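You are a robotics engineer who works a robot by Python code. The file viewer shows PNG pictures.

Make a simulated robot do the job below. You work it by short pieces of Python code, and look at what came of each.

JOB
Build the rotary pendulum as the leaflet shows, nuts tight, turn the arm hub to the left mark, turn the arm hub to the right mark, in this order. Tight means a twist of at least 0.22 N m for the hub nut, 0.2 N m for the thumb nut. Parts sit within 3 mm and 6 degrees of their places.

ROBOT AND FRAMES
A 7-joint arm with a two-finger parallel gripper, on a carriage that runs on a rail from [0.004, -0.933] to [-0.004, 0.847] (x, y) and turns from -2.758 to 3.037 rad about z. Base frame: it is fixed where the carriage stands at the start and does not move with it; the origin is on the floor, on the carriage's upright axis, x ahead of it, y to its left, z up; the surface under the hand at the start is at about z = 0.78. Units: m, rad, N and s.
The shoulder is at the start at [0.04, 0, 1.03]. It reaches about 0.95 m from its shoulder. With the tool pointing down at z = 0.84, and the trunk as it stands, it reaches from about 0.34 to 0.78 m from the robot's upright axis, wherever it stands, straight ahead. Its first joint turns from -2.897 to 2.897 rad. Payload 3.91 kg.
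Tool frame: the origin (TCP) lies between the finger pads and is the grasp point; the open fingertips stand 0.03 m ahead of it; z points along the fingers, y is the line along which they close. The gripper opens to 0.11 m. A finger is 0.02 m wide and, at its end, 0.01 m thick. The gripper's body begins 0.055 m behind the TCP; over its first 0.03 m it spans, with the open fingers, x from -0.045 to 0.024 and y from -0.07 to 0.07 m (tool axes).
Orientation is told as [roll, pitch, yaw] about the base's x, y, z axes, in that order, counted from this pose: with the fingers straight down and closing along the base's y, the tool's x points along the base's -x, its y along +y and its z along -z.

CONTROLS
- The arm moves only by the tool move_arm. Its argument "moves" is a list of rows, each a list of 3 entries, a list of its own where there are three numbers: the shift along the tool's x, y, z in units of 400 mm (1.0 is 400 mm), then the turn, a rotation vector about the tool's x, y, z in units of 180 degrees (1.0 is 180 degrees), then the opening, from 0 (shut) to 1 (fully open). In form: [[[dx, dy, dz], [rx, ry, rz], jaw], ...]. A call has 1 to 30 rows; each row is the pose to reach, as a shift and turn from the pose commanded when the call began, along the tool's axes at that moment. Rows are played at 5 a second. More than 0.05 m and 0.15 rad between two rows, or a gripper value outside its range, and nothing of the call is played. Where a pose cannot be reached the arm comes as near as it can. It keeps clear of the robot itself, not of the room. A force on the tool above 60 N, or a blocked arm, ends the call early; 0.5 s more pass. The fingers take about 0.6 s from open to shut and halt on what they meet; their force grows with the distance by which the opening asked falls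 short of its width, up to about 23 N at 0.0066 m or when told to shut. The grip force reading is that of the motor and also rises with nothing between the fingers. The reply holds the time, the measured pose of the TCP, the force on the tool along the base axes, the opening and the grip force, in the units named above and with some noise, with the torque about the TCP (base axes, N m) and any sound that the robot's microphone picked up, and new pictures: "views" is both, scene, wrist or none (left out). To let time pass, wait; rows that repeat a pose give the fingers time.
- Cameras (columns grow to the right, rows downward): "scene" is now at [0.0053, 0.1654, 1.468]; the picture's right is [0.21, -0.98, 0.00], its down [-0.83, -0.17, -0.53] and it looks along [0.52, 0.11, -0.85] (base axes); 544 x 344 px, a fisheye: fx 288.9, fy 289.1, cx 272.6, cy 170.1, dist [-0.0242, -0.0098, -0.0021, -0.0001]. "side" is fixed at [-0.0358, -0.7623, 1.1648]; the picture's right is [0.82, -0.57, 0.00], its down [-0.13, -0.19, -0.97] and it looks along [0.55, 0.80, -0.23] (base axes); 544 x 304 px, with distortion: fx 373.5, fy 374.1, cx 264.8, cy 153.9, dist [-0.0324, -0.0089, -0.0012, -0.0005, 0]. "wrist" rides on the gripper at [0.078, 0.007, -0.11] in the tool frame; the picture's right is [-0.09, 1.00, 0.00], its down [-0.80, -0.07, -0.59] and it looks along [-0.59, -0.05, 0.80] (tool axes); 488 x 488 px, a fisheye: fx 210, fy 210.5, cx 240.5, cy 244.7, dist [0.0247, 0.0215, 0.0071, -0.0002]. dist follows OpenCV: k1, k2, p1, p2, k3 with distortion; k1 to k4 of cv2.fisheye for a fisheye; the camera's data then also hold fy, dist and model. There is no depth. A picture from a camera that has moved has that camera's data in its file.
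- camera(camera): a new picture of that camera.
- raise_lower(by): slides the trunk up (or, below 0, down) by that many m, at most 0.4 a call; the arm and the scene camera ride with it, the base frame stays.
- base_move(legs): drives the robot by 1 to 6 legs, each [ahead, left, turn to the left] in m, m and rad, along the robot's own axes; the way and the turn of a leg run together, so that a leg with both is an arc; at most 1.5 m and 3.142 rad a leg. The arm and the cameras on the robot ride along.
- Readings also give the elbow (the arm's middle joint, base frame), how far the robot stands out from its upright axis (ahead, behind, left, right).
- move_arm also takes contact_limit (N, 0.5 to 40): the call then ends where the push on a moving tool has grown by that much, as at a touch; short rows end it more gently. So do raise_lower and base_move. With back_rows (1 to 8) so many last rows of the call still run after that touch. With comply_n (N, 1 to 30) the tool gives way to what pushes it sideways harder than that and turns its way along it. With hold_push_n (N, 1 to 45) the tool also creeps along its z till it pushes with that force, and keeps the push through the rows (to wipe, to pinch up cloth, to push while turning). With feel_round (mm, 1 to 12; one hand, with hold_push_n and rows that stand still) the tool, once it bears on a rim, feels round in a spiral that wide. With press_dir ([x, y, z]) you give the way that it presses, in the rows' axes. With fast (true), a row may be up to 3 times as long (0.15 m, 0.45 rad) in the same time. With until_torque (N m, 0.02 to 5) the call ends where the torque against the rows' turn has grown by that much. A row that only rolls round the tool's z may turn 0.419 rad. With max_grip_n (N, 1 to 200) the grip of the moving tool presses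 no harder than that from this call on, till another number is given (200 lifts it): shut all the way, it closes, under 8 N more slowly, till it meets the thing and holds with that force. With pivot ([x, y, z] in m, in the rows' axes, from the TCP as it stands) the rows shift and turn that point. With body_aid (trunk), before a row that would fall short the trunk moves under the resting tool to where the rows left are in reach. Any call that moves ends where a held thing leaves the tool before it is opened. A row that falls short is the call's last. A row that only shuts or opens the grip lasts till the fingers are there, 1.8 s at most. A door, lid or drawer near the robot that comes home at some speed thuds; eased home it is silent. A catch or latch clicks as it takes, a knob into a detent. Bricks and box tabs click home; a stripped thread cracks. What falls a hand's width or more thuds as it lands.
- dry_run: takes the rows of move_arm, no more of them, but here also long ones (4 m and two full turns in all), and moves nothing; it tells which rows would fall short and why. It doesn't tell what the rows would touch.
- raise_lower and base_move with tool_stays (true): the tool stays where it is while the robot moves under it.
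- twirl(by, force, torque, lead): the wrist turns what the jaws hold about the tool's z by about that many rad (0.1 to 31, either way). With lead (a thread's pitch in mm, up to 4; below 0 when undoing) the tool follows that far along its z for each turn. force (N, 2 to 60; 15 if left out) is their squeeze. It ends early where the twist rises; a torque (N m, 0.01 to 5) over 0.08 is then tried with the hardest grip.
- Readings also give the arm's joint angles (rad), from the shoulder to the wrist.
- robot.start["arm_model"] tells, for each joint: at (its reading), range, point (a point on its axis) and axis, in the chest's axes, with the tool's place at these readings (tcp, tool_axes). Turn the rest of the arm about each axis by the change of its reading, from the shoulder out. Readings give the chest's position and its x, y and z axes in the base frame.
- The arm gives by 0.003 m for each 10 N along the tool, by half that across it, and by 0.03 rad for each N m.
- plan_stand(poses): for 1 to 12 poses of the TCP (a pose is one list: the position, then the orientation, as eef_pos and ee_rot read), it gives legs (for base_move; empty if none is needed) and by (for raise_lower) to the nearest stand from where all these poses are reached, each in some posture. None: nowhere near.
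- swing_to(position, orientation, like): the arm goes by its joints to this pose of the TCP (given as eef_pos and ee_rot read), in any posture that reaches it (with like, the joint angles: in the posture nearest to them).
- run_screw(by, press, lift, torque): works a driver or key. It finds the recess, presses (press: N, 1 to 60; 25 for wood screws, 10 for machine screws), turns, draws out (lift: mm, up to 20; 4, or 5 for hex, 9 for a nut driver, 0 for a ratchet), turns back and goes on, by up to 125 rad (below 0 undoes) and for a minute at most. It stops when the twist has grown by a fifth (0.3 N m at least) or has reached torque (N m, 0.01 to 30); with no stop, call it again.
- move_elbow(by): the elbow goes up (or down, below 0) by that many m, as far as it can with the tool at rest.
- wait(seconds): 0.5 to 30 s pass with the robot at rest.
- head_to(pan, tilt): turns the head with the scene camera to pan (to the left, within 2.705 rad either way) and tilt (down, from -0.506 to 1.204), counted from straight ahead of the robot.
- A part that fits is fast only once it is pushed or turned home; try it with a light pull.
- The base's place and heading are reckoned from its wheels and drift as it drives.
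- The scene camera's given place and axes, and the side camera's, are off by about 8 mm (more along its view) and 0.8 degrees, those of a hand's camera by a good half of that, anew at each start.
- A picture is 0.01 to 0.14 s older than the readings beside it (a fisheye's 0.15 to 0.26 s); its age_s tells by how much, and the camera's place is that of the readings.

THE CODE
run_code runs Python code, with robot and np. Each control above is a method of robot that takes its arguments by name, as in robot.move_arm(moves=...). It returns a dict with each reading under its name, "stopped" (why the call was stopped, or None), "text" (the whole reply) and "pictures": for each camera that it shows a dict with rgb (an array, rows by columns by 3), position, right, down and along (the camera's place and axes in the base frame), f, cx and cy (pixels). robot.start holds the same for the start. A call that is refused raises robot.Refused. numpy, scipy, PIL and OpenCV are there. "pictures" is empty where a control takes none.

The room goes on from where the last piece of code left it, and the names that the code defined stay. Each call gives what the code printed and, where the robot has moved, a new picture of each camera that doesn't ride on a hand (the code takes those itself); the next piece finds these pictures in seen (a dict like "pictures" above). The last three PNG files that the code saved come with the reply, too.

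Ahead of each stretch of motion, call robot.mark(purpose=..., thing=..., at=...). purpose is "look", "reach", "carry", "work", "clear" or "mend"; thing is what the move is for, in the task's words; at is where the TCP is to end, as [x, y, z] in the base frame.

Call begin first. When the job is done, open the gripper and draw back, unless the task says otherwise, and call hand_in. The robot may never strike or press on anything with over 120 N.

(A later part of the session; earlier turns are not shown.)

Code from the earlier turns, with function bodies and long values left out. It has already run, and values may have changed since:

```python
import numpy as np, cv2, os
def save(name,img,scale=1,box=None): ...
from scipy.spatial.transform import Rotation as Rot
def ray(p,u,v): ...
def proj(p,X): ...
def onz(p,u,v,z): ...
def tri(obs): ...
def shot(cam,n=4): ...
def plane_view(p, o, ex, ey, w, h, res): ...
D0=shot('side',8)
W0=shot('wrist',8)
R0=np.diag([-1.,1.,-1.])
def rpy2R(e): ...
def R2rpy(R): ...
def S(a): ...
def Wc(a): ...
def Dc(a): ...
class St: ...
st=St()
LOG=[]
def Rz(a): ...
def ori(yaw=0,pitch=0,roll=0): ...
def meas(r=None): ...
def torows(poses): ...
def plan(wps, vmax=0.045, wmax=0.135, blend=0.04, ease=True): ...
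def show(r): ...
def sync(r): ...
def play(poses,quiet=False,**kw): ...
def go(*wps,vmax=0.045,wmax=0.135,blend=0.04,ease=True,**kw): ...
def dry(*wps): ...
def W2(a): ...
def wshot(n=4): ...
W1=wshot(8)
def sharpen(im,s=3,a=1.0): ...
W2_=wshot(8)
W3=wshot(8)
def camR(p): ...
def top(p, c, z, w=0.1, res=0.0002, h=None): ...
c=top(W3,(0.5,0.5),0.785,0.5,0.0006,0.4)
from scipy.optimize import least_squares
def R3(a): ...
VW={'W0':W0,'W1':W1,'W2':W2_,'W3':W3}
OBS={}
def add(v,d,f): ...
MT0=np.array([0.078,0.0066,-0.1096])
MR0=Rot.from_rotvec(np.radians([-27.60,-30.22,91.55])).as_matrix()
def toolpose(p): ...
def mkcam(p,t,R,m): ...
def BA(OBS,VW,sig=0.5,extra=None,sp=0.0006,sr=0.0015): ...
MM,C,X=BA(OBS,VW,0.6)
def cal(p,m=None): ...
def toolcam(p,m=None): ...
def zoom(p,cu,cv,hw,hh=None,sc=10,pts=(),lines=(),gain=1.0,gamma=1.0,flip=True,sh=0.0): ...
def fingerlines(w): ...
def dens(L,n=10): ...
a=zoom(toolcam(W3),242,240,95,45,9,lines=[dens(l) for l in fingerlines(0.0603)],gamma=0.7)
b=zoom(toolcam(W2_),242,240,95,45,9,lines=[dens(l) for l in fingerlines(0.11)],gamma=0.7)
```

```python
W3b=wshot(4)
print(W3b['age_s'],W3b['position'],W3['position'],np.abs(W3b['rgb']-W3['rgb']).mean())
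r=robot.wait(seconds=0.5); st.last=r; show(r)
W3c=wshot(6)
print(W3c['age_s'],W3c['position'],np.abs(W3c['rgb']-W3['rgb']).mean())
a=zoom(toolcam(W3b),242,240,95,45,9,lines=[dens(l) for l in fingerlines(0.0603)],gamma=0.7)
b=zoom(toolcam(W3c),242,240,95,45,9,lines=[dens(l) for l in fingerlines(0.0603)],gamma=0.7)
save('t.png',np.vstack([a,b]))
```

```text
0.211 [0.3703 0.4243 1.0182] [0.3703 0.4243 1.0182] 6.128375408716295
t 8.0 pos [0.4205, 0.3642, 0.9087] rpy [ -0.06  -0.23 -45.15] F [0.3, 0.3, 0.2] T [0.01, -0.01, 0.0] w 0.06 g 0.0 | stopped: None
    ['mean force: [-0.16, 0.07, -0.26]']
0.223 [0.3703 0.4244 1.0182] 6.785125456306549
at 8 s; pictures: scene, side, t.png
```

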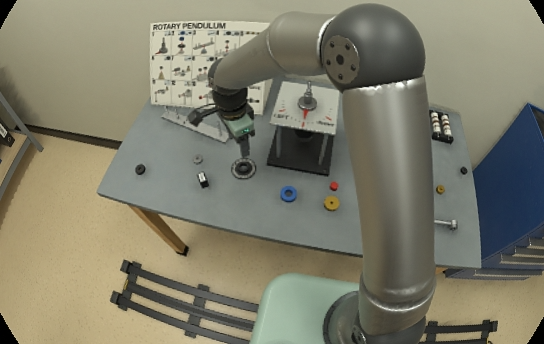

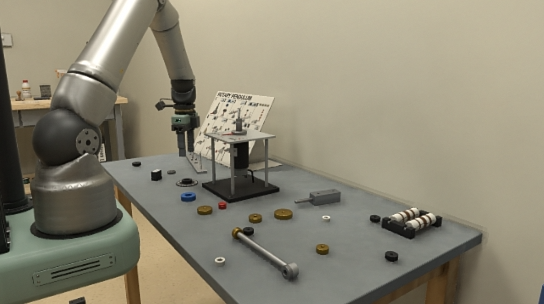

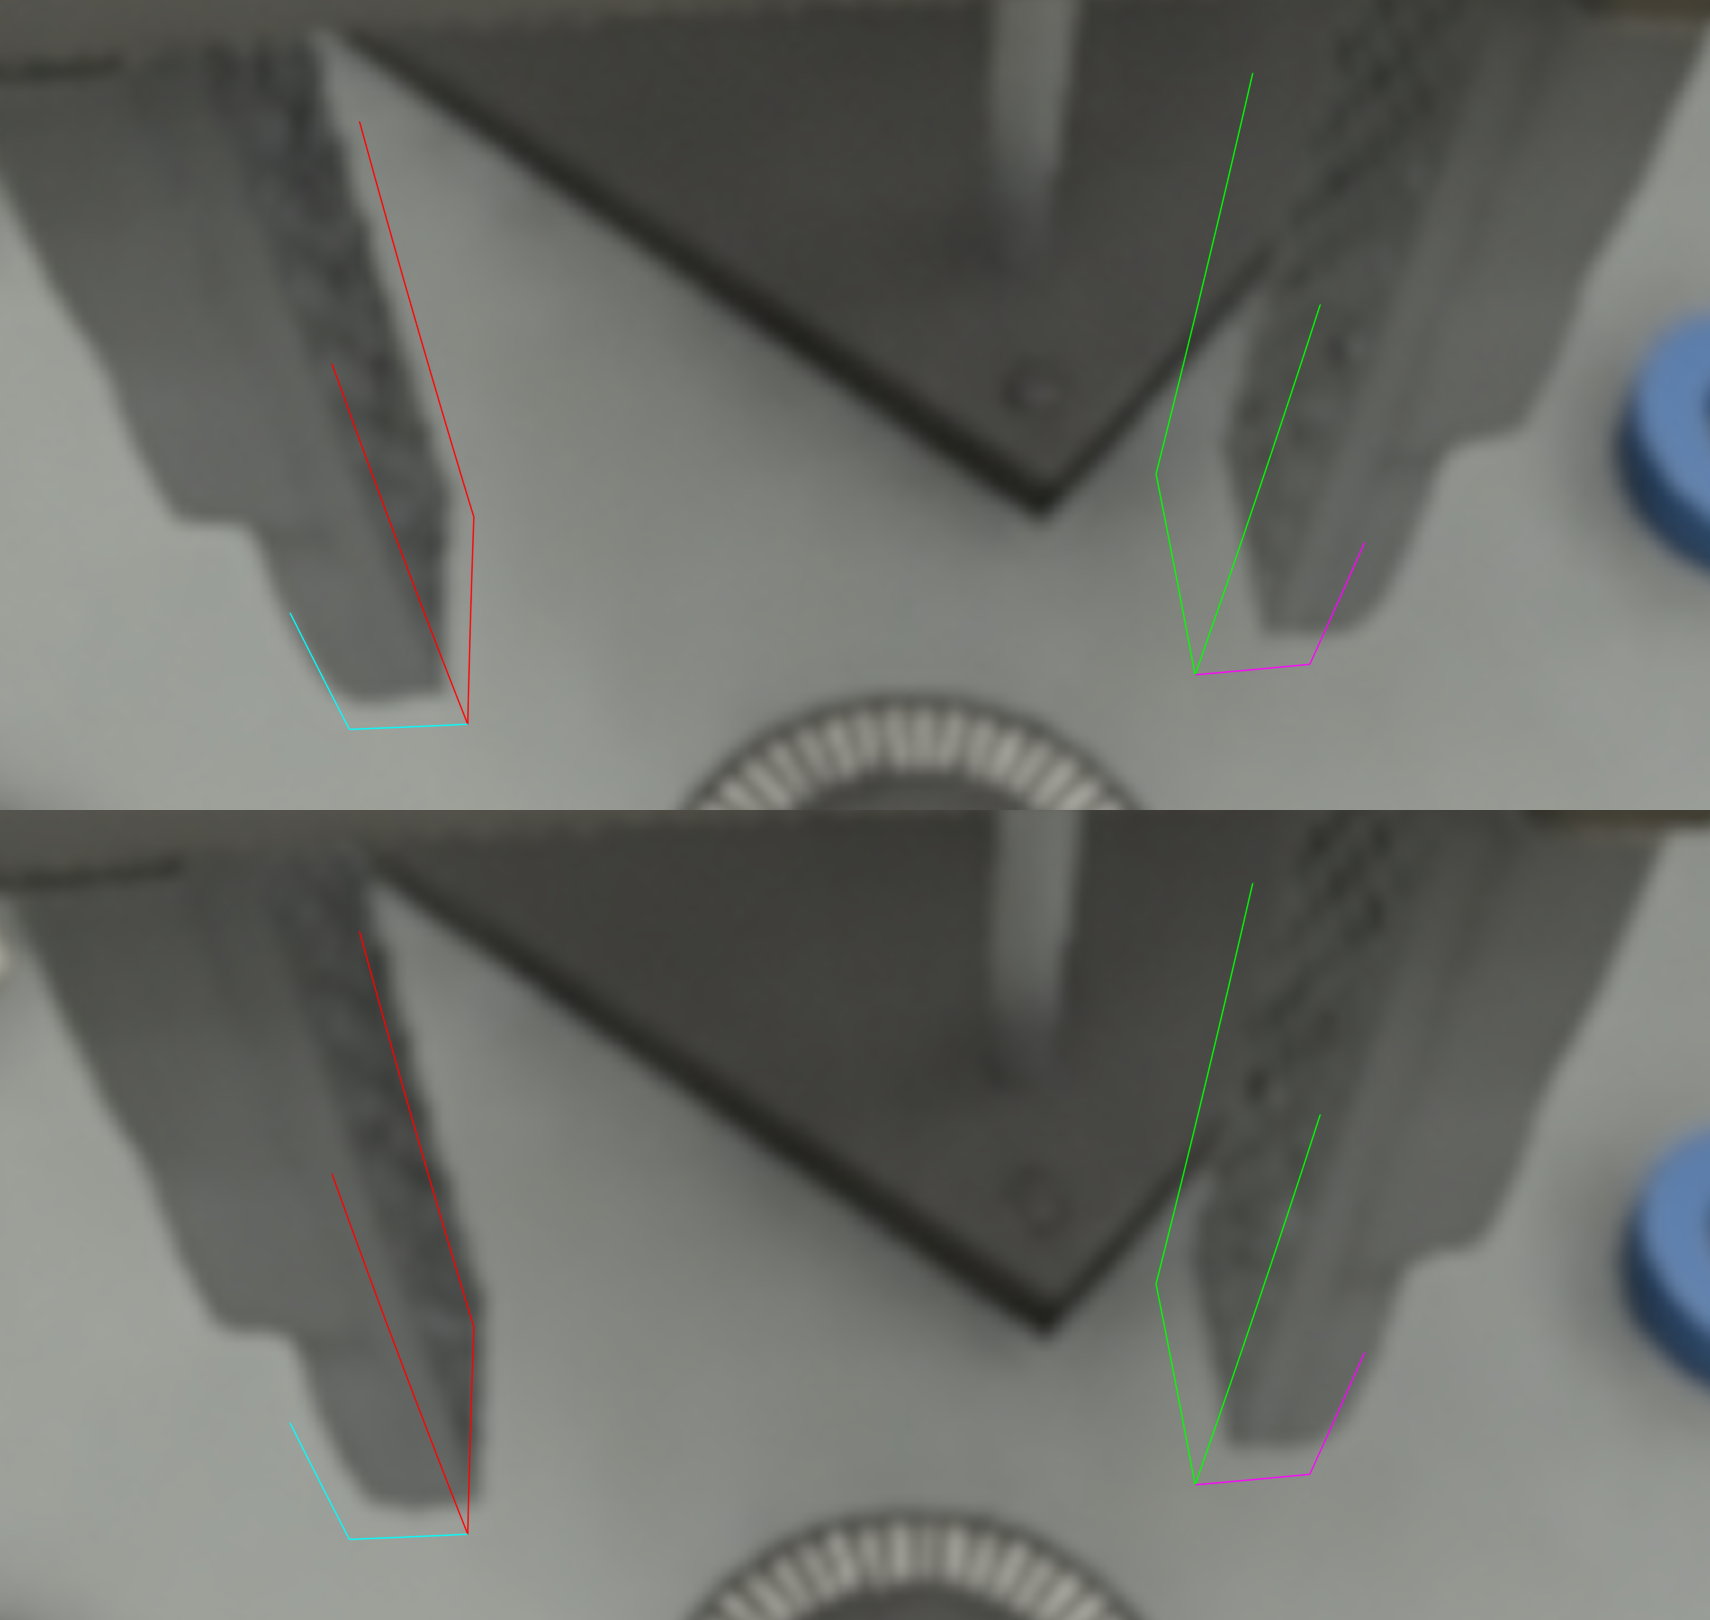

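```python
def gray(p): return np.asarray(p['rgb'],np.float32).mean(2)
def track(pa,pb,uv,h=7):
    a=gray(pa);b=gray(pb); b=b*a.mean()/b.mean()
    q,_,_=cv2.calcOpticalFlowPyrLK(np.clip(a,0,255).astype(np.uint8),np.clip(b,0,255).astype(np.uint8),np.array([[uv]],np.float32),None,winSize=(2*h+1,2*h+1),maxLevel=1)
    return q[0,0].astype(float)
for k in OBS:
    if 'W3' in OBS[k]: OBS[k]['W3']=track(W3,W3c,OBS[k]['W3'])
VW['W3']=W3c; OBS.pop('BL')
def Z9(a): return np.array((242-(a[0]-855)/9,240-(a[1]-405)/9))
FOB=[(0.0603,1,1,Z9((482,693))),(0.0603,1,-1,Z9((487,487))),(0.0603,-1,1,Z9((1230,637))),(0.0603,-1,-1,Z9((1193,425))),
     (0.11,1,1,Z9((180,703))),(0.11,1,-1,Z9((207,505))),(0.11,-1,1,Z9((1515,603))),(0.11,-1,-1,Z9((1462,420)))]
def BA(OBS,VW,sig=0.4,loose={},src=0.5,verbose=True,sp=0.0005,sr=0.001,m0=None):
    vs=list(VW); ks=[k for k in OBS if len(OBS[k])>=2]
    TP={}
    for v in vs:
        p=VW[v]; Rc=camR(p)@MR0.T; u,_,vt=np.linalg.svd(src*Rc+(1-src)*p['R']); R=u@vt
        TP[v]=(src*(p['position']-R@MT0)+(1-src)*p['tcp'],R)
    X0=np.array([tri([(VW[v],*a) for v,a in OBS[k].items()])[0] for k in ks])
    def cams(x): return {v:mkcam(VW[v],TP[v][0]+x[9+6*i:12+6*i],Rot.from_rotvec(x[12+6*i:15+6*i]).as_matrix()@TP[v][1],x[:6]) for i,v in enumerate(vs)}
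    n0=9+6*len(vs)
    idx={v:[i for i,k in enumerate(ks) if v in OBS[k]] for v in vs}
    ob={v:np.array([OBS[ks[i]][v] for i in idx[v]]).reshape(-1,2) for v in vs}
    sg=np.array([np.array([sp]*3+[sr]*3)*loose.get(v,1) for v in vs])
    def fing(x):
        c=toolcam(W0,x[:6])
        return np.concatenate([proj(c,[sx*(0.01+x[7]),sy*(w/2+x[8]),0.03+x[6]])-uv for w,sy,sx,uv in FOB])
    def f(x):
        C=cams(x); X=x[n0:].reshape(-1,3); r=[x[:3]/0.004,x[3:6]/0.009,x[6:9]/np.array([0.003,0.001,0.0005]),(x[9:n0].reshape(-1,6)/sg).ravel(),fing(x)/0.5]
        for v in vs:
            if idx[v]: r.append(((proj(C[v],X[idx[v]])-ob[v])/sig).ravel())
        return np.concatenate(r)
    s=least_squares(f,np.r_[np.zeros(n0),X0.ravel()],loss='soft_l1',f_scale=2,x_scale=0.001)
    C=cams(s.x); X=dict(zip(ks,s.x[n0:].reshape(-1,3)))
    sd=np.sqrt(np.diag(np.linalg.inv(s.jac.T@s.jac)))
    print('cost',round(s.cost,1),'mount mm',s.x[:3]*1000,'+-',sd[:3]*1000,'deg',np.degrees(s.x[3:6]),'+-',np.degrees(sd[3:6]),'finger',s.x[6:9]*1000,sd[6:9]*1000)
    if verbose:
        print(np.round(fing(s.x),1))
        for i,v in enumerate(vs): print(v,s.x[9+6*i:12+6*i]*1000,np.degrees(s.x[12+6*i:15+6*i]), 'rms px',np.round(np.sqrt(np.mean((proj(C[v],s.x[n0:].reshape(-1,3)[idx[v]])-ob[v])**2)),2) if idx[v] else None)
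    return s.x[:6],C,X
for src in (0,1): BA(OBS,VW,loose={'W1':3,'W2':3},src=src,verbose=False)
MM,C,X=BA(OBS,VW,loose={'W1':3,'W2':3})
for k in X: print(k,X[k])
def circ(c,r,n=72,ax=None):
    t=np.linspace(0,2*np.pi,n+1); a,b=(np.array([1.,0,0]),np.array([0,1.,0])) if ax is None else ax
    return np.asarray(c)+r*(np.cos(t)[:,None]*a+np.sin(t)[:,None]*b)
c3=cal(W3c); u=proj(c3,X['disc'])
save('t.png',zoom(c3,*u,40,sc=14,lines=[circ(X['disc'],0.035),circ(X['disc']+[0,0,0.010],0.016),circ(X['disc']+[0,0,0.010],0.011)],gamma=0.7,sh=0.7))
```

```text
cost 16.3 mount mm [0.4409 0.0578 1.2773] +- [0.7267 0.4202 1.4999] deg [ 0.5235  0.3104 -0.1702] +- [0.116  0.1602 0.1454] finger [-3.3821 -0.2591  0.3904] [1.8787 0.1873 0.3274]
cost 13.8 mount mm [-0.1605  0.4881  2.4281] +- [0.7064 0.4131 1.4808] deg [ 0.6444  0.446  -0.0761] +- [0.114 0.159 0.143] finger [-2.5165 -0.3059  0.2637] [1.8231 0.1848 0.3166]
cost 14.7 mount mm [0.1536 0.2778 1.8612] +- [0.7152 0.4157 1.4878] deg [ 0.5886  0.3753 -0.1282] +- [0.1146 0.1595 0.1443] finger [-2.9341 -0.2815  0.33  ] [1.848  0.1862 0.3216]
[ 0.2  0.4  0.2  0.2 -0.4  0.2  0.2 -1.4 -0.4  0.   0.   0.4 -0.  -0.5  0.4  0.2]
W0 [ 0.0197 -0.1356 -0.0646] [-0.0246 -0.0011 -0.0158] rms px 0.17
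W1 [-0.3735 -1.3306 -0.8526] [-0.0373  0.0026  0.0359] rms px 0.11
W2 [ 0.8419 -0.4146 -0.32  ] [-0.0388 -0.1077 -0.0625] rms px 0.09
W3 [-0.0688  0.3321  0.1945] [0.0206 0.0043 0.0308] rms px 0.15
Licon [0.658  0.5385 0.8591]
Lsens [0.6871 0.4889 0.906 ]
Ln8a [0.6806 0.5786 0.9027]
Ln8b [0.684  0.5601 0.9083]
Ln6 [0.6757 0.7288 0.9058]
Lfcap [0.6442 0.5202 0.8322]
Lblue [0.7294 0.6505 0.9936]
Lbob [0.6248 0.5123 0.7968]
Lcap [0.6346 0.5743 0.8182]
sq [0.5351 0.5562 0.7889]
pin1 [0.5533 0.5966 0.7938]
pin2 [0.5377 0.6004 0.7932]
stop [0.5108 0.4588 0.8543]
sbase [0.5111 0.4591 0.7901]
washer [0.4144 0.5019 0.788 ]
disc [0.4136 0.3591 0.7799]
label [0.3445 0.4569 0.8099]
blue [0.3595 0.2176 0.7937]
w2 [0.3575 0.1004 0.7927]
sp2 [ 0.2656 -0.1581  0.7908]
pc1 [0.522  0.4311 0.7889]
pc2 [0.4863 0.4381 0.7927]
at 8 s; pictures: t.png
```

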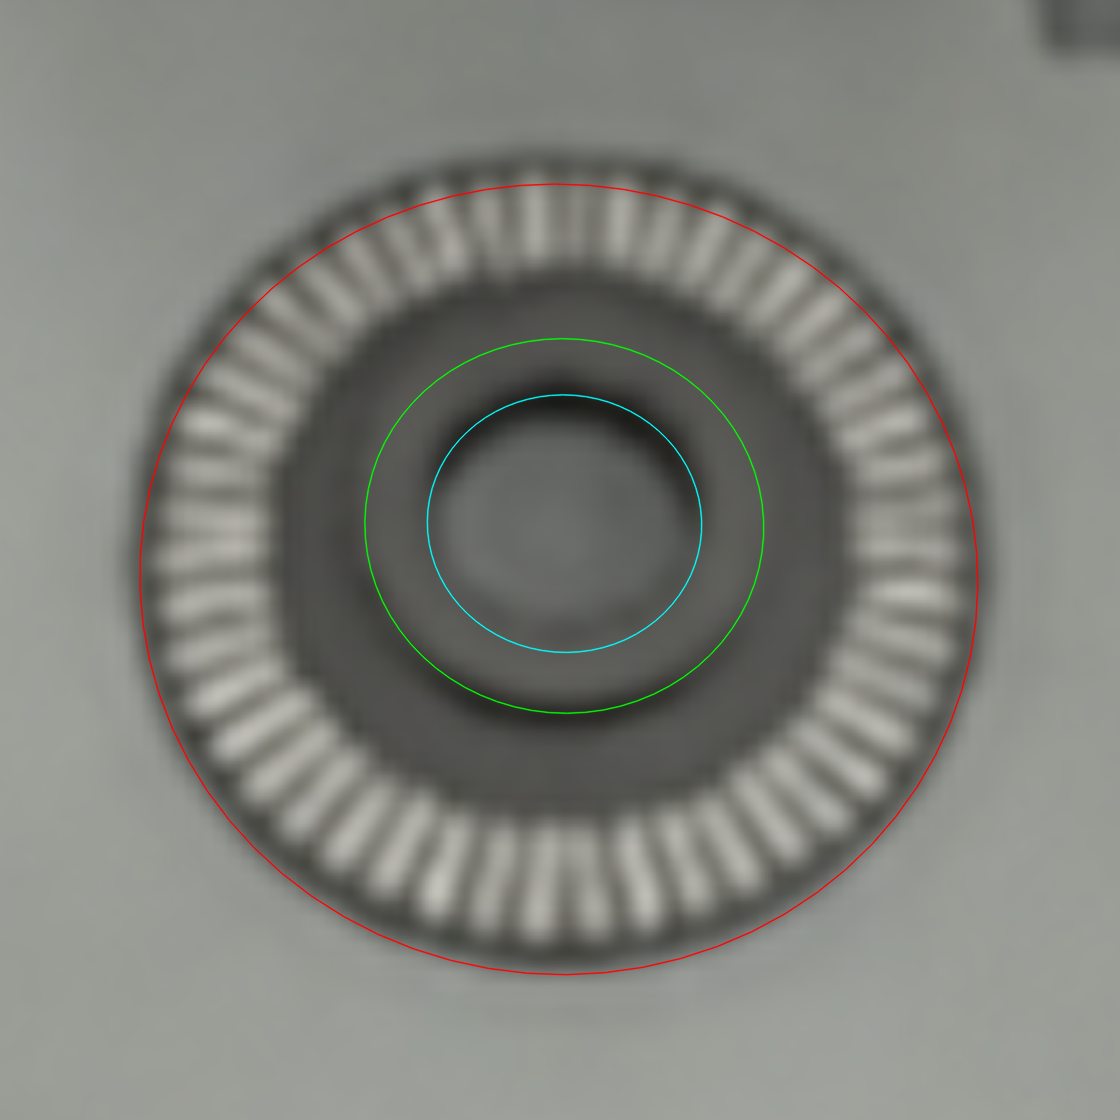

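```python
from scipy.ndimage import map_coordinates, gaussian_filter1d
def edgepts(p,P,N,rng,pol,ch=None,minc=1.0):
    # search along N from P (3D) for the strongest edge; pol +1: brighter outward, -1 darker outward, 0 any
    im=np.asarray(p['rgb'],np.float32); g=im.mean(2) if ch is None else im@np.asarray(ch,np.float32)
    s=np.linspace(-rng,rng,41)
    Q=P[:,None,:]+s[None,:,None]*N[:,None,:]; uv=proj(p,Q)
    I=map_coordinates(g,[uv[...,1],uv[...,0]],order=3,mode='nearest')
    step=np.linalg.norm(uv[:,1]-uv[:,0],axis=1)
    D=np.gradient(gaussian_filter1d(I,1.5,axis=1,mode='nearest'),axis=1)/step[:,None]
    D=np.abs(D) if pol==0 else D*pol
    out=[];w=[]
    for i in range(len(P)):
        k=int(np.argmax(D[i]))
        if k<2 or k>38 or D[i,k]<minc: continue
        d=0.5*(D[i,k-1]-D[i,k+1])/(D[i,k-1]-2*D[i,k]+D[i,k+1]-1e-9)
        out.append(P[i]+(s[k]+d*(s[1]-s[0]))*N[i]); w.append(D[i,k])
    return np.array(out),np.array(w)
def fitcirc(p,c,r,pol=0,rng=0.003,ang=[(0,360)],ch=None,fixr=False,ax=None,it=3,minc=1.0):
    a,b=(np.array([1.,0,0]),np.array([0,1.,0])) if ax is None else ax
    c=np.array(c,float)
    t=np.radians(np.concatenate([np.arange(u,v,4.) for u,v in ang])); N=np.cos(t)[:,None]*a+np.sin(t)[:,None]*b
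    for i in range(it):
        E,w=edgepts(p,c+r*N,N,rng if i==0 else max(rng*0.6,0.001),pol,ch,minc)
        e=np.stack([(E-c)@a,(E-c)@b],1)
        f=lambda x:(np.hypot(e[:,0]-x[0],e[:,1]-x[1])-(r if fixr else x[2]))*1000
        s=least_squares(f,[0,0,r],loss='cauchy',f_scale=0.2,x_scale=0.001)
        c=c+s.x[0]*a+s.x[1]*b; r=r if fixr else s.x[2]
    print('circle',np.round(c,4),'dia mm',round(2000*r,2),'n',len(E),'/',len(t),'mad',round(float(np.median(np.abs(s.fun))),3))
    return c,r
cd,rd=fitcirc(c3,[0.4146,0.358,0.783],0.035,pol=1,rng=0.002)
fitcirc(c3,cd,0.0245,pol=1,rng=0.002)
def still(n=2): return [(st.p,st.R,st.jaw)]*n
def gos(*wps,n=2,vmax=0.045,wmax=0.135,blend=0.04,**kw):
    ps=plan(wps,vmax,wmax,blend); return play(ps+[ps[-1]]*n,**kw)
robot.mark(purpose='reach',thing='encoder disc',at=[cd[0],cd[1],0.813])
r=go(([cd[0],cd[1],0.86],None,0.45),([cd[0],cd[1],0.824],None,0.45),vmax=0.03)
r=go(([cd[0],cd[1],0.802],None,None),vmax=0.002,ease=False,contact_limit=3)
W4=wshot(6)
save('w4.png',np.rot90(W4['rgb'],2),3)
```

```text
circle [0.4142 0.3585 0.783 ] dia mm 71.85 n 90 / 90 mad 0.116
circle [0.4143 0.3583 0.783 ] dia mm 49.3 n 90 / 90 mad 0.161
t 9.1 pos [0.4122, 0.3586, 0.8233] rpy [  0.    -0.17 -45.09] F [-0.4, -0.4, 0.9] T [0.0, 0.01, -0.02] w 0.0499 g 0.0 | stopped: None
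    ["joints allow a turn about the tool's z of: [2.269, -5.411]"]
    meas-cmd mm [-1.99  0.1  -0.7 ] deg [-0.12 -0.12 -0.09] q [-0.574, 0.717, 0.253, 1.805, -0.279, 0.654, 1.778]
t 11.2 pos [0.4136, 0.3601, 0.8125] rpy [  0.    -0.29 -45.21] F [-0.2, 1.2, 1.1] T [0.02, -0.01, 0.0] w 0.0501 g 0.1 | stopped: stopped in row 8: the force on the tool changed by as much as was asked; the commanded pose now lies on the row's line, as far along as the tool got
    ["joints allow a turn about the tool's z of: [2.269, -5.411]", "stopped in row 8: the force on the tool changed by as much as was asked; the commanded pose now lies on the row's line, as far along as the tool got"]
    meas-cmd mm [0. 0. 0.] deg [0. 0. 0.] q [-0.581, 0.738, 0.244, 1.801, -0.283, 0.635, 1.78]
at 11 s; pictures: scene, side, w4.png
```

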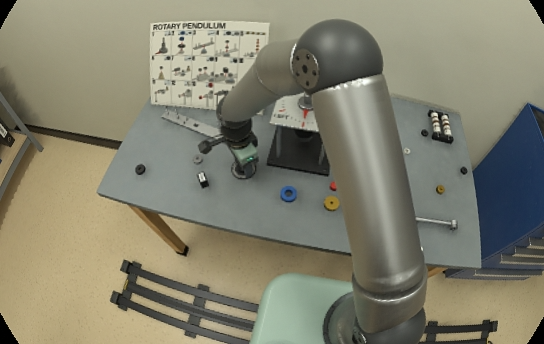

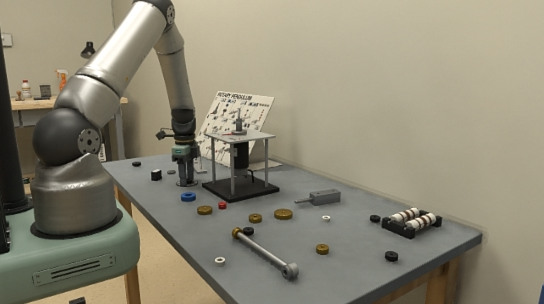

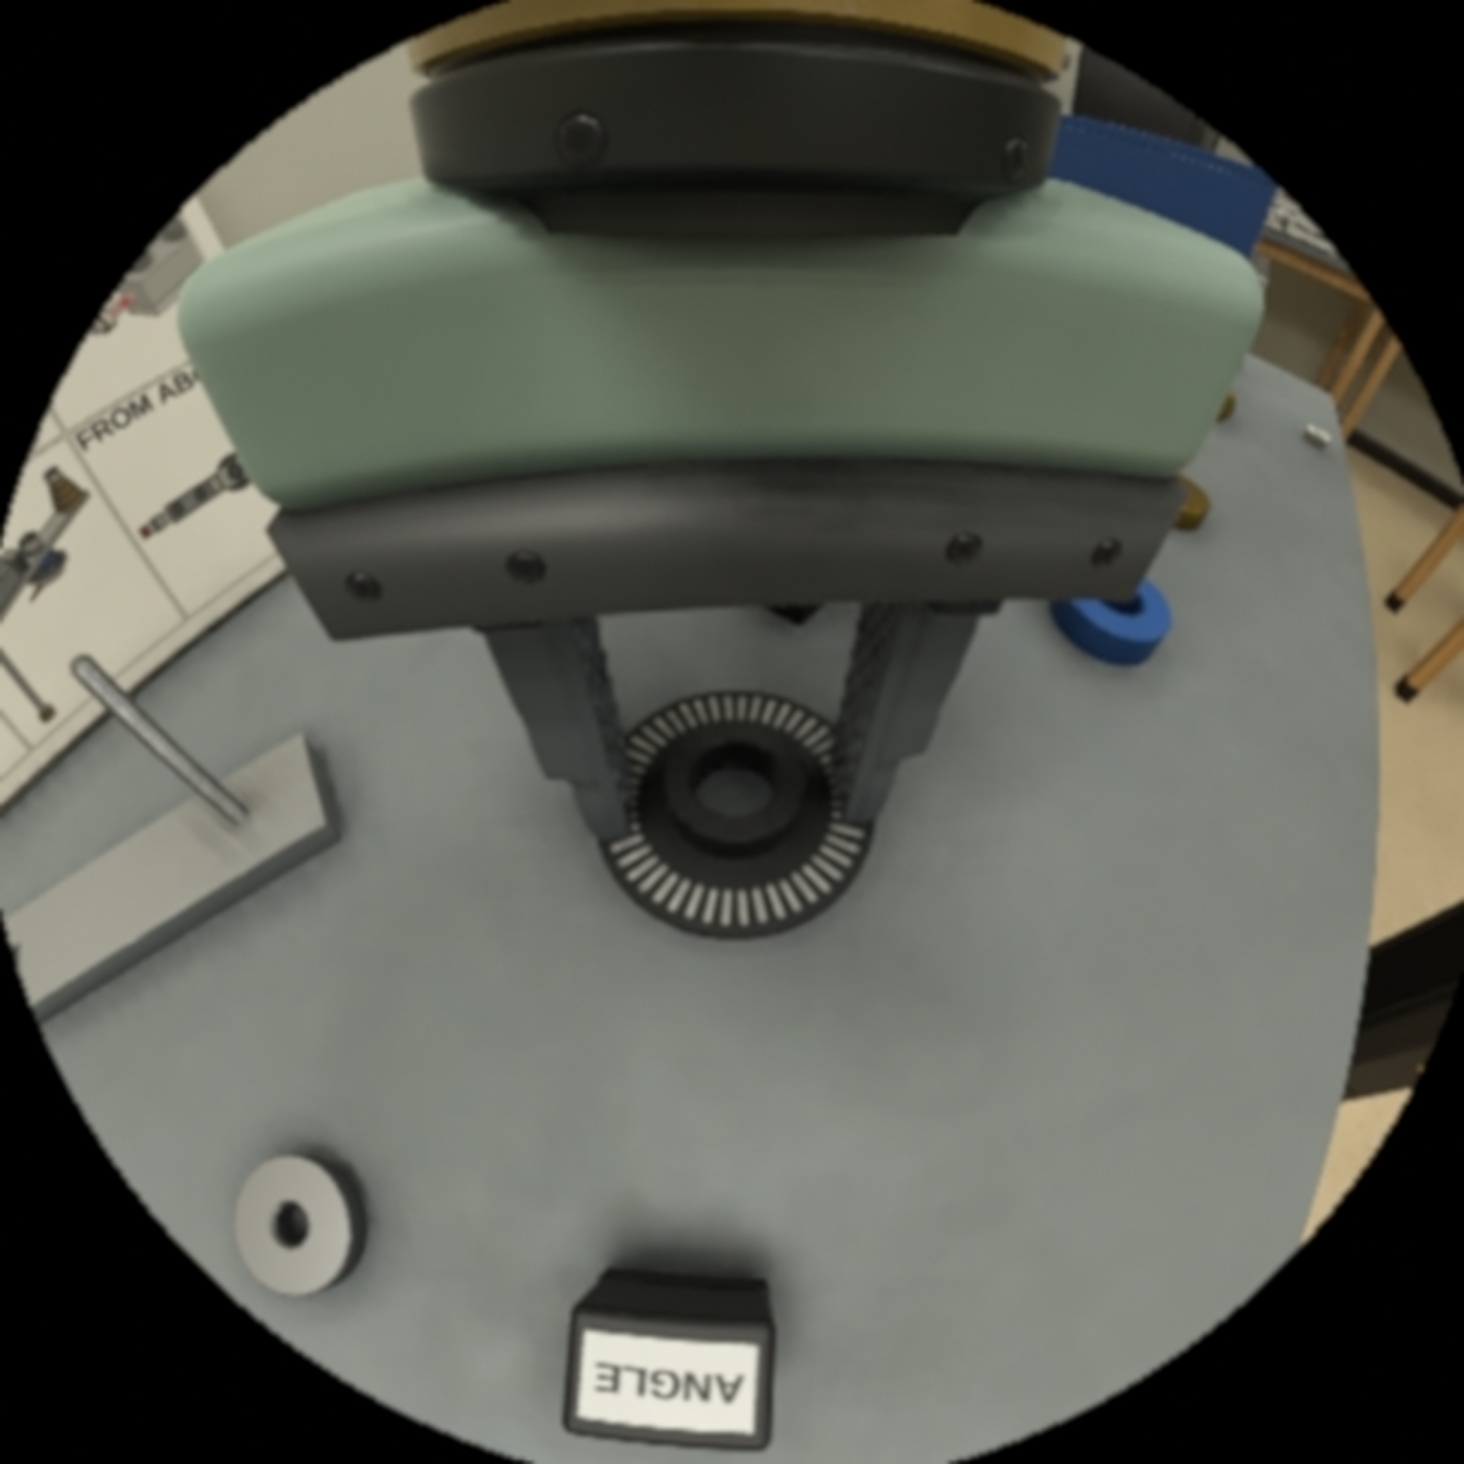

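```python
st.p=np.array([cd[0],cd[1],0.8125]); st.R=ori(-45)
def onpath(poses,r):
    p,R=meas(r); best=None; prev=(st.p,st.R)
    for q,Q,j in poses:
        for u in np.linspace(0,1,21):
            x=prev[0]+u*(q-prev[0]); Rx=prev[1]@Rot.from_rotvec(u*Rot.from_matrix(prev[1].T@Q).as_rotvec()).as_matrix()
            d=np.linalg.norm(x-p)**2+(0.1*Rot.from_matrix(Rx.T@R).magnitude())**2
            if best is None or d<best[0]: best=(d,x,Rx,j)
        prev=(np.array(q),Q)
    return best[1:]
def play(poses,quiet=False,**kw):
    r=None
    while poses:
        ch,poses=poses[:30],poses[30:]
        r=robot.move_arm(moves=torows(ch),**kw); st.last=r; LOG.append(r['text'])
        st.jaw=ch[-1][2]
        if 'hold_push_n' in kw or 'comply_n' in kw: sync(r)
        elif r['stopped']:
            if "row's line" in r['stopped']: st.p,st.R,st.jaw=onpath(ch,r)
            else: sync(r)
        else: st.p,st.R=np.array(ch[-1][0],float),ch[-1][1]
        if r['stopped']: break
    if not quiet:
        show(r); p,R=meas(r); print('    meas-cmd mm',np.round((p-st.p)*1000,2),'deg',np.round(np.degrees(Rot.from_matrix(R@st.R.T).as_rotvec()),2),'q',r['joint angles'])
    return r
def show(r):
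    print('t',r['time'],'pos',r['eef_pos'],'rpy',np.round(np.degrees(r['ee_rot']),2),'F',r['wrist_force'],'T',r['wrist_torque'],'w',r['width'],'g',r['grasp_force'],'| stopped:',r['stopped'])
    known=('time:','eef_pos','ee_rot','wrist_force:','wrist_torque:','width','grasp_force','joint angles','elbow','trunk travel','robot x, y','stands out','chest ','head pan','joints allow')
    ex=[l for l in r['text'].split('\n') if not l.startswith(known) and l!=r['stopped']]
    if ex: print('   ',ex)
def campose(p):
    Rc=camR(p)@MR0.T; u,_,vt=np.linalg.svd(Rc); Rc=u@vt
    return p['position']-Rc@MT0,Rc
for p in (W0,W1,W2_,W3c,W4): 
    t,R=campose(p); print(t,p['tcp'],np.round((t-p['tcp'])*1000,1),np.round(np.degrees(R2rpy(R)),2),np.round(np.degrees(R2rpy(p['R'])),2))
VW['W4']=W4
c4=cal(W4)
# centres by circle fits in each view
def cen(v,key,c,r,**kw):
    q=cal(VW[v]); cc,rr=fitcirc(q,c,r,**kw); OBS.setdefault(key,{})[v]=proj(q,cc); return cc,rr
for v in ('W0','W3','W4'):
    cen(v,'disc',[cd[0],cd[1],0.784],0.0245,pol=1,rng=0.003,ang=[(0,360)] if v!='W4' else [(-100,10),(80,190)])
    cen(v,'washer',[0.4144,0.5019,0.788],0.004,pol=1,rng=0.002)
add('W4',dict(label=(669,1382),pc1=(303,735),pc2=(329,825),stop=(80,664),sbase=(240,815),Lbob=(46,713)),R3)
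add('W4',dict(Lacap=(145,531)),R3); add('W2',dict(Lacap=(1006,947)),R3); add('W3',dict(Lacap=(274,687)),R3); OBS['Lacap']['W3']=track(W3,W3c,OBS['Lacap']['W3'])
for src in (0,1): BA(OBS,VW,loose={'W1':3,'W2':3},src=src,verbose=False)
MM,C,X=BA(OBS,VW,loose={'W1':3,'W2':3})
for k in X: print(k,X[k],{v:np.round(proj(C[v],X[k])-a,1).tolist() for v,a in OBS[k].items()})
```

```text
[0.4833 0.1049 1.2409] [0.4828 0.1046 1.2401] [0.5 0.3 0.8] [ 0.1  -0.01  0.04] [0.06 0.   0.11]
[0.6425 0.5814 1.0345] [0.643  0.5816 1.0355] [-0.5 -0.2 -1. ] [ -0.01 -61.69   0.17] [  0.29 -61.65  -0.  ]
[0.6096 0.5394 0.9329] [0.6096 0.5408 0.9347] [-0.  -1.4 -1.8] [ -0.15 -30.03   0.2 ] [ -0.11 -29.97   0.17]
[0.4208 0.3644 0.9087] [0.4205 0.3642 0.9087] [0.3 0.2 0. ] [  0.07  -0.08 -45.15] [ -0.06  -0.23 -45.15]
[0.4137 0.3595 0.813 ] [0.4136 0.3601 0.8125] [ 0.1 -0.6  0.5] [  0.03  -0.21 -45.09] [  0.    -0.29 -45.21]
circle [0.4146 0.3589 0.784 ] dia mm 47.94 n 90 / 90 mad 0.132
circle [0.4149 0.5027 0.788 ] dia mm 7.73 n 90 / 90 mad 0.099
circle [0.4141 0.3586 0.784 ] dia mm 49.09 n 90 / 90 mad 0.159
circle [0.4147 0.502  0.788 ] dia mm 9.18 n 90 / 90 mad 0.072
circle [0.4137 0.3598 0.784 ] dia mm 49.34 n 56 / 56 mad 0.078
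circle [0.4141 0.5026 0.788 ] dia mm 9.6 n 90 / 90 mad 0.052
cost 22.1 mount mm [0.2472 0.0846 1.1703] +- [0.6741 0.3882 1.4607] deg [ 0.5095  0.3743 -0.1248] +- [0.0991 0.1355 0.1395] finger [-3.4708 -0.269   0.3709] [1.8584 0.1853 0.3212]
cost 18.9 mount mm [-0.2278  0.5583  2.1814] +- [0.6583 0.3842 1.443 ] deg [ 0.659   0.4883 -0.0552] +- [0.0974 0.134  0.1381] finger [-2.6514 -0.305   0.2811] [1.8103 0.1839 0.3127]
cost 19.9 mount mm [0.0175 0.3275 1.6813] +- [0.665  0.3858 1.4495] deg [ 0.5885  0.432  -0.0934] +- [0.0979 0.1346 0.139 ] finger [-3.0393 -0.286   0.3304] [1.8323 0.1847 0.3166]
[ 0.1  0.4  0.2  0.2 -0.4  0.2  0.2 -1.4 -0.4 -0.   0.1  0.4 -0.  -0.5  0.4  0.3]
W0 [ 0.0604 -0.1372 -0.0566] [-0.0239 -0.0086 -0.0102] rms px 0.23
W1 [-0.3083 -1.3271 -0.9176] [-0.0426  0.0048  0.0379] rms px 0.1
W2 [ 0.71   -0.3229 -0.4087] [-0.041  -0.1228 -0.061 ] rms px 0.13
W3 [-0.1659  0.6958  0.1318] [0.0193 0.0068 0.035 ] rms px 0.18
W4 [ 0.0608 -0.2744  0.0685] [ 0.0084  0.0036 -0.0133] rms px 0.13
Licon [0.6578 0.5386 0.8591] {'W1': [-0.2, 0.1], 'W2': [0.3, 0.1], 'W3': [-0.2, -0.2], 'W0': [0.0, 0.1]}
Lsens [0.6869 0.489  0.906 ] {'W1': [0.1, -0.3], 'W2': [0.0, 0.0], 'W3': [-0.1, 0.4], 'W0': [0.3, -0.0]}
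Ln8a [0.6805 0.5787 0.9026] {'W1': [-0.0, 0.0], 'W2': [0.0, -0.0]}
Ln8b [0.6839 0.5601 0.9083] {'W1': [-0.0, 0.0], 'W2': [0.0, -0.0]}
Ln6 [0.6756 0.7289 0.9058] {'W1': [0.1, -0.0], 'W2': [-0.1, 0.1]}
Lfcap [0.6438 0.5203 0.8324] {'W1': [0.0, 0.1], 'W2': [-0.1, -0.0], 'W3': [0.0, -0.3]}
Lblue [0.7296 0.6505 0.9935] {'W1': [0.0, 0.0], 'W0': [-0.1, -0.0]}
Lbob [0.6239 0.5127 0.7976] {'W2': [0.1, -0.1], 'W3': [0.2, -0.1], 'W4': [-0.1, 0.2]}
Lcap [0.6344 0.5744 0.8183] {'W2': [-0.0, 0.1], 'W3': [-0.0, -0.1], 'W0': [0.0, -0.0]}
sq [0.5348 0.5564 0.7893] {'W2': [-0.0, -0.0], 'W3': [-0.0, -0.0], 'W0': [0.0, 0.1]}
pin1 [0.553  0.5967 0.7943] {'W2': [-0.1, 0.1], 'W3': [0.0, -0.1]}
pin2 [0.5374 0.6005 0.7937] {'W2': [-0.0, 0.0], 'W3': [0.0, -0.1]}
stop [0.5105 0.4592 0.8548] {'W2': [0.1, -0.3], 'W3': [0.3, 0.3], 'W4': [-0.1, 0.1]}
sbase [0.5108 0.4593 0.7904] {'W2': [-0.2, 0.4], 'W3': [-0.1, -0.2], 'W4': [0.1, -0.2]}
washer [0.4148 0.5032 0.7869] {'W3': [0.0, 0.0], 'W0': [0.0, -0.0], 'W4': [-0.0, -0.0]}
disc [0.4142 0.359  0.783 ] {'W3': [0.0, 0.0], 'W0': [-0.0, -0.1], 'W4': [0.0, -0.0]}
label [0.3445 0.4575 0.8094] {'W3': [0.1, 0.0], 'W0': [0.0, 0.1], 'W4': [-0.1, -0.0]}
blue [0.3592 0.2177 0.7934] {'W3': [-0.1, -0.0], 'W0': [0.0, 0.2]}
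w2 [0.3572 0.1005 0.7924] {'W3': [-0.2, -0.1], 'W0': [0.0, 0.2]}
sp2 [ 0.265  -0.1584  0.7903] {'W3': [0.3, 0.1], 'W0': [-0.1, -0.3]}
pc1 [0.5219 0.431  0.789 ] {'W3': [-0.2, 0.2], 'W0': [-0.0, -0.0], 'W4': [0.2, -0.2]}
pc2 [0.4881 0.4391 0.7876] {'W3': [0.0, -0.5], 'W0': [-1.0, -0.1], 'W4': [0.1, 0.3]}
Lacap [0.6417 0.4409 0.8248] {'W4': [-0.1, -0.0], 'W2': [-0.0, -0.1], 'W3': [0.3, 0.1]}
at 11 s; pictures: none, as the robot has not moved
```

```python
MM,C,X=BA(OBS,VW,loose={'W1':3,'W2':3},src=1,verbose=False)
toolpose=campose
# the stand's shaft from the start pictures
c0=cal(W0)
print(tri([(c0,*Wc((1000,553))),(D0,*Dc((594,143)))]))
save('t.png',zoom(c0,*Wc((960,490)),50,sc=12,sh=0.8))
for z in (0.955,0.96,0.965,0.97): print(z,onz(c0,*Wc((959,500)),z),onz(c0,*Wc((783,340)),z),onz(c0,*Wc((1119,336)),z),onz(c0,*Wc((803,649)),z))
print(tri([(c0,*Wc((783,340))),(D0,*Dc((552,311)))]),tri([(c0,*Wc((1119,336))),(D0,*Dc((425,268)))]),tri([(c0,*Wc((803,649))),(D0,*Dc((779,281)))]))
robot.mark(purpose='reach',thing='encoder disc',at=[cd[0],cd[1],0.8135])
r=go(([cd[0],cd[1],0.8138],None,0.38),quiet=True)
r=play([(st.p,st.R,0.0)])
```

```text
cost 18.9 mount mm [-0.2278  0.5583  2.1814] +- [0.6583 0.3842 1.443 ] deg [ 0.659   0.4883 -0.0552] +- [0.0974 0.134  0.1381] finger [-2.6514 -0.305   0.2811] [1.8103 0.1839 0.3127]
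(array([0.5295, 0.2067, 1.04  ]), array([0.0027, 0.0027]))
0.955 [0.5318 0.2117 0.955 ] [0.451  0.1302 0.955 ] [0.45   0.2893 0.955 ] [0.6094 0.1315 0.955 ]
0.96 [0.5302 0.2105 0.96  ] [0.4504 0.13   0.96  ] [0.4495 0.287  0.96  ] [0.6068 0.1312 0.96  ]
0.965 [0.5286 0.2092 0.965 ] [0.4498 0.1298 0.965 ] [0.4489 0.2848 0.965 ] [0.6042 0.131  0.965 ]
0.97 [0.527  0.2079 0.97  ] [0.4492 0.1295 0.97  ] [0.4483 0.2825 0.97  ] [0.6016 0.1307 0.97  ]
(array([0.4537, 0.1283, 0.9596]), array([0.0037, 0.0037])) (array([0.4522, 0.2849, 0.9613]), array([0.0032, 0.0032])) (array([0.6107, 0.1298, 0.9588]), array([0.0033, 0.0033]))
t 12.6 pos [0.4141, 0.3586, 0.8151] rpy [  0.    -0.06 -45.03] F [0.4, -0.4, -0.2] T [0.01, -0.02, 0.01] w 0.0328 g 23.3 | stopped: None
    ['mean force: [-0.02, -0.21, -0.04]']
    meas-cmd mm [-0.09  0.1   1.3 ] deg [-0.04 -0.04 -0.03] q [-0.579, 0.735, 0.244, 1.805, -0.281, 0.637, 1.778]
at 13 s; pictures: scene, side, t.png
```

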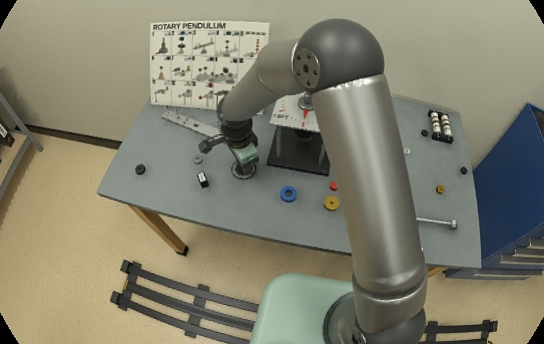

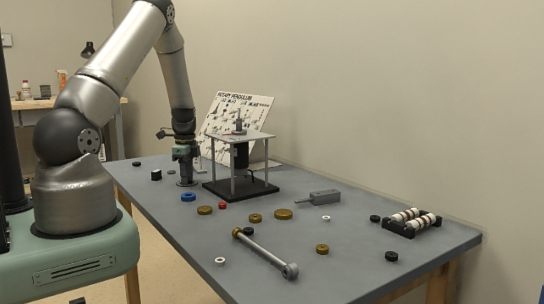

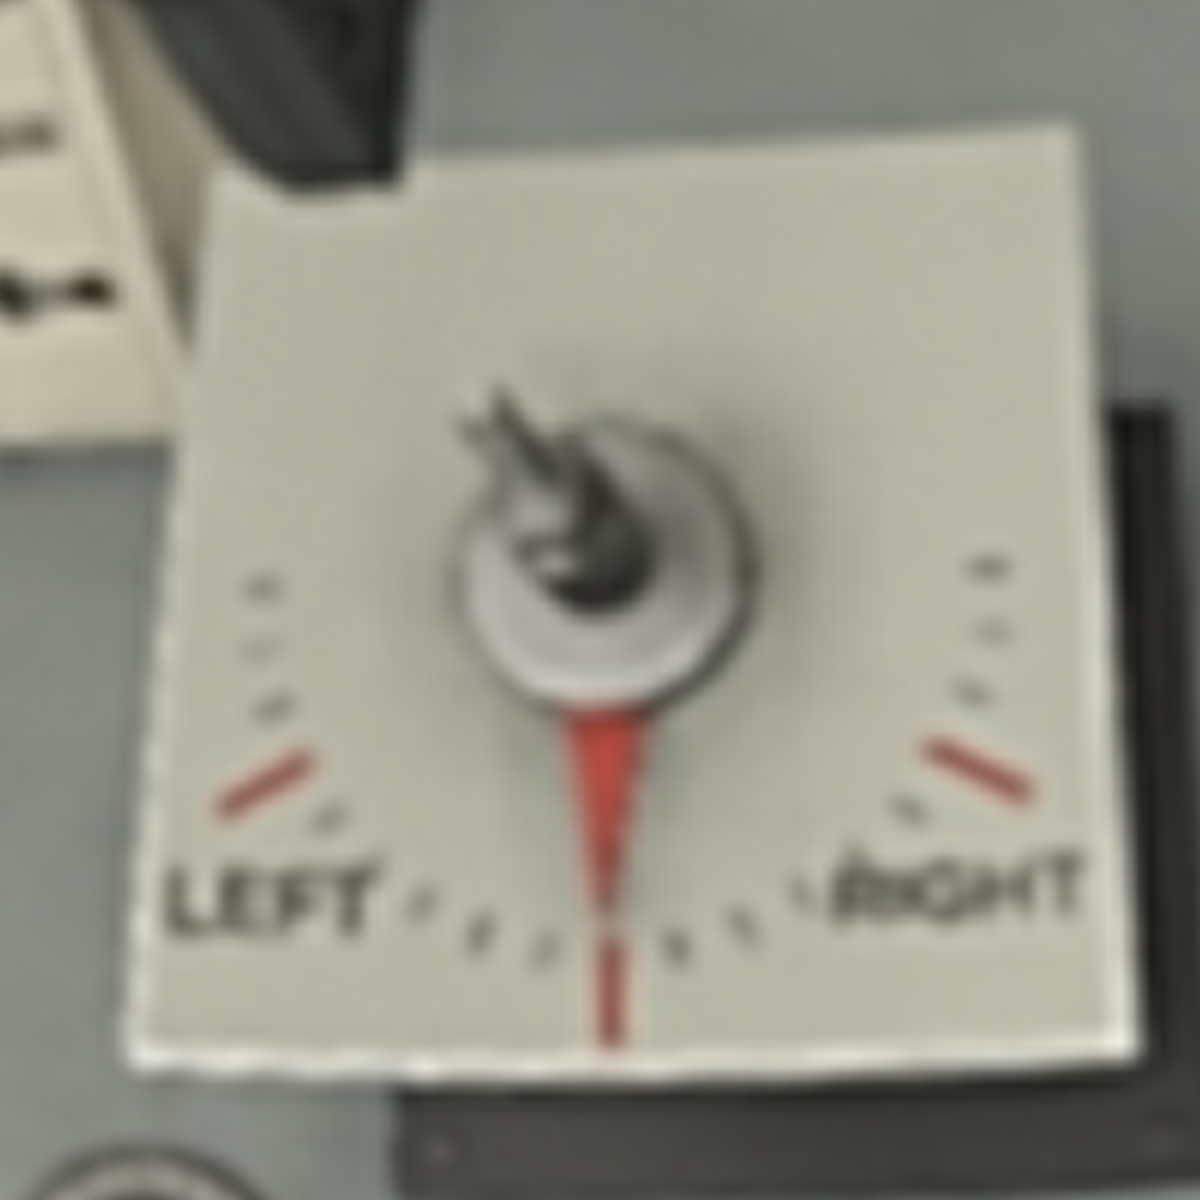

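```python
robot.mark(purpose='carry',thing='encoder disc',at=[0.53,0.21,1.0])
r=gos(([0.412,0.362,0.95],ori(-45),None),([0.42,0.355,1.07],ori(-25),None),([0.525,0.28,1.09],ori(0),None),blend=0.06)
W5=wshot(6); c5=cal(W5)
save('w5.png',np.rot90(W5['rgb'],2),3)
save('t.png',zoom(c5,*proj(c5,[0.525,0.215,0.99]),70,sc=10,sh=0.6))
```

```text
t 15.5 pos [0.5258, 0.2794, 1.0883] rpy [ 0.06 -0.17 -0.06] F [-1.0, 0.4, -0.3] T [-0.02, 0.01, -0.01] w 0.0328 g 22.8 | stopped: None
    ['mean force: [0.22, -0.51, -0.38]']
    meas-cmd mm [ 0.8 -0.6 -1.7] deg [ 0.06 -0.17 -0.06] q [-0.223, 0.492, 0.445, 1.381, -0.213, 1.312, 0.679]
at 15 s; pictures: scene, side, w5.png, t.png
```

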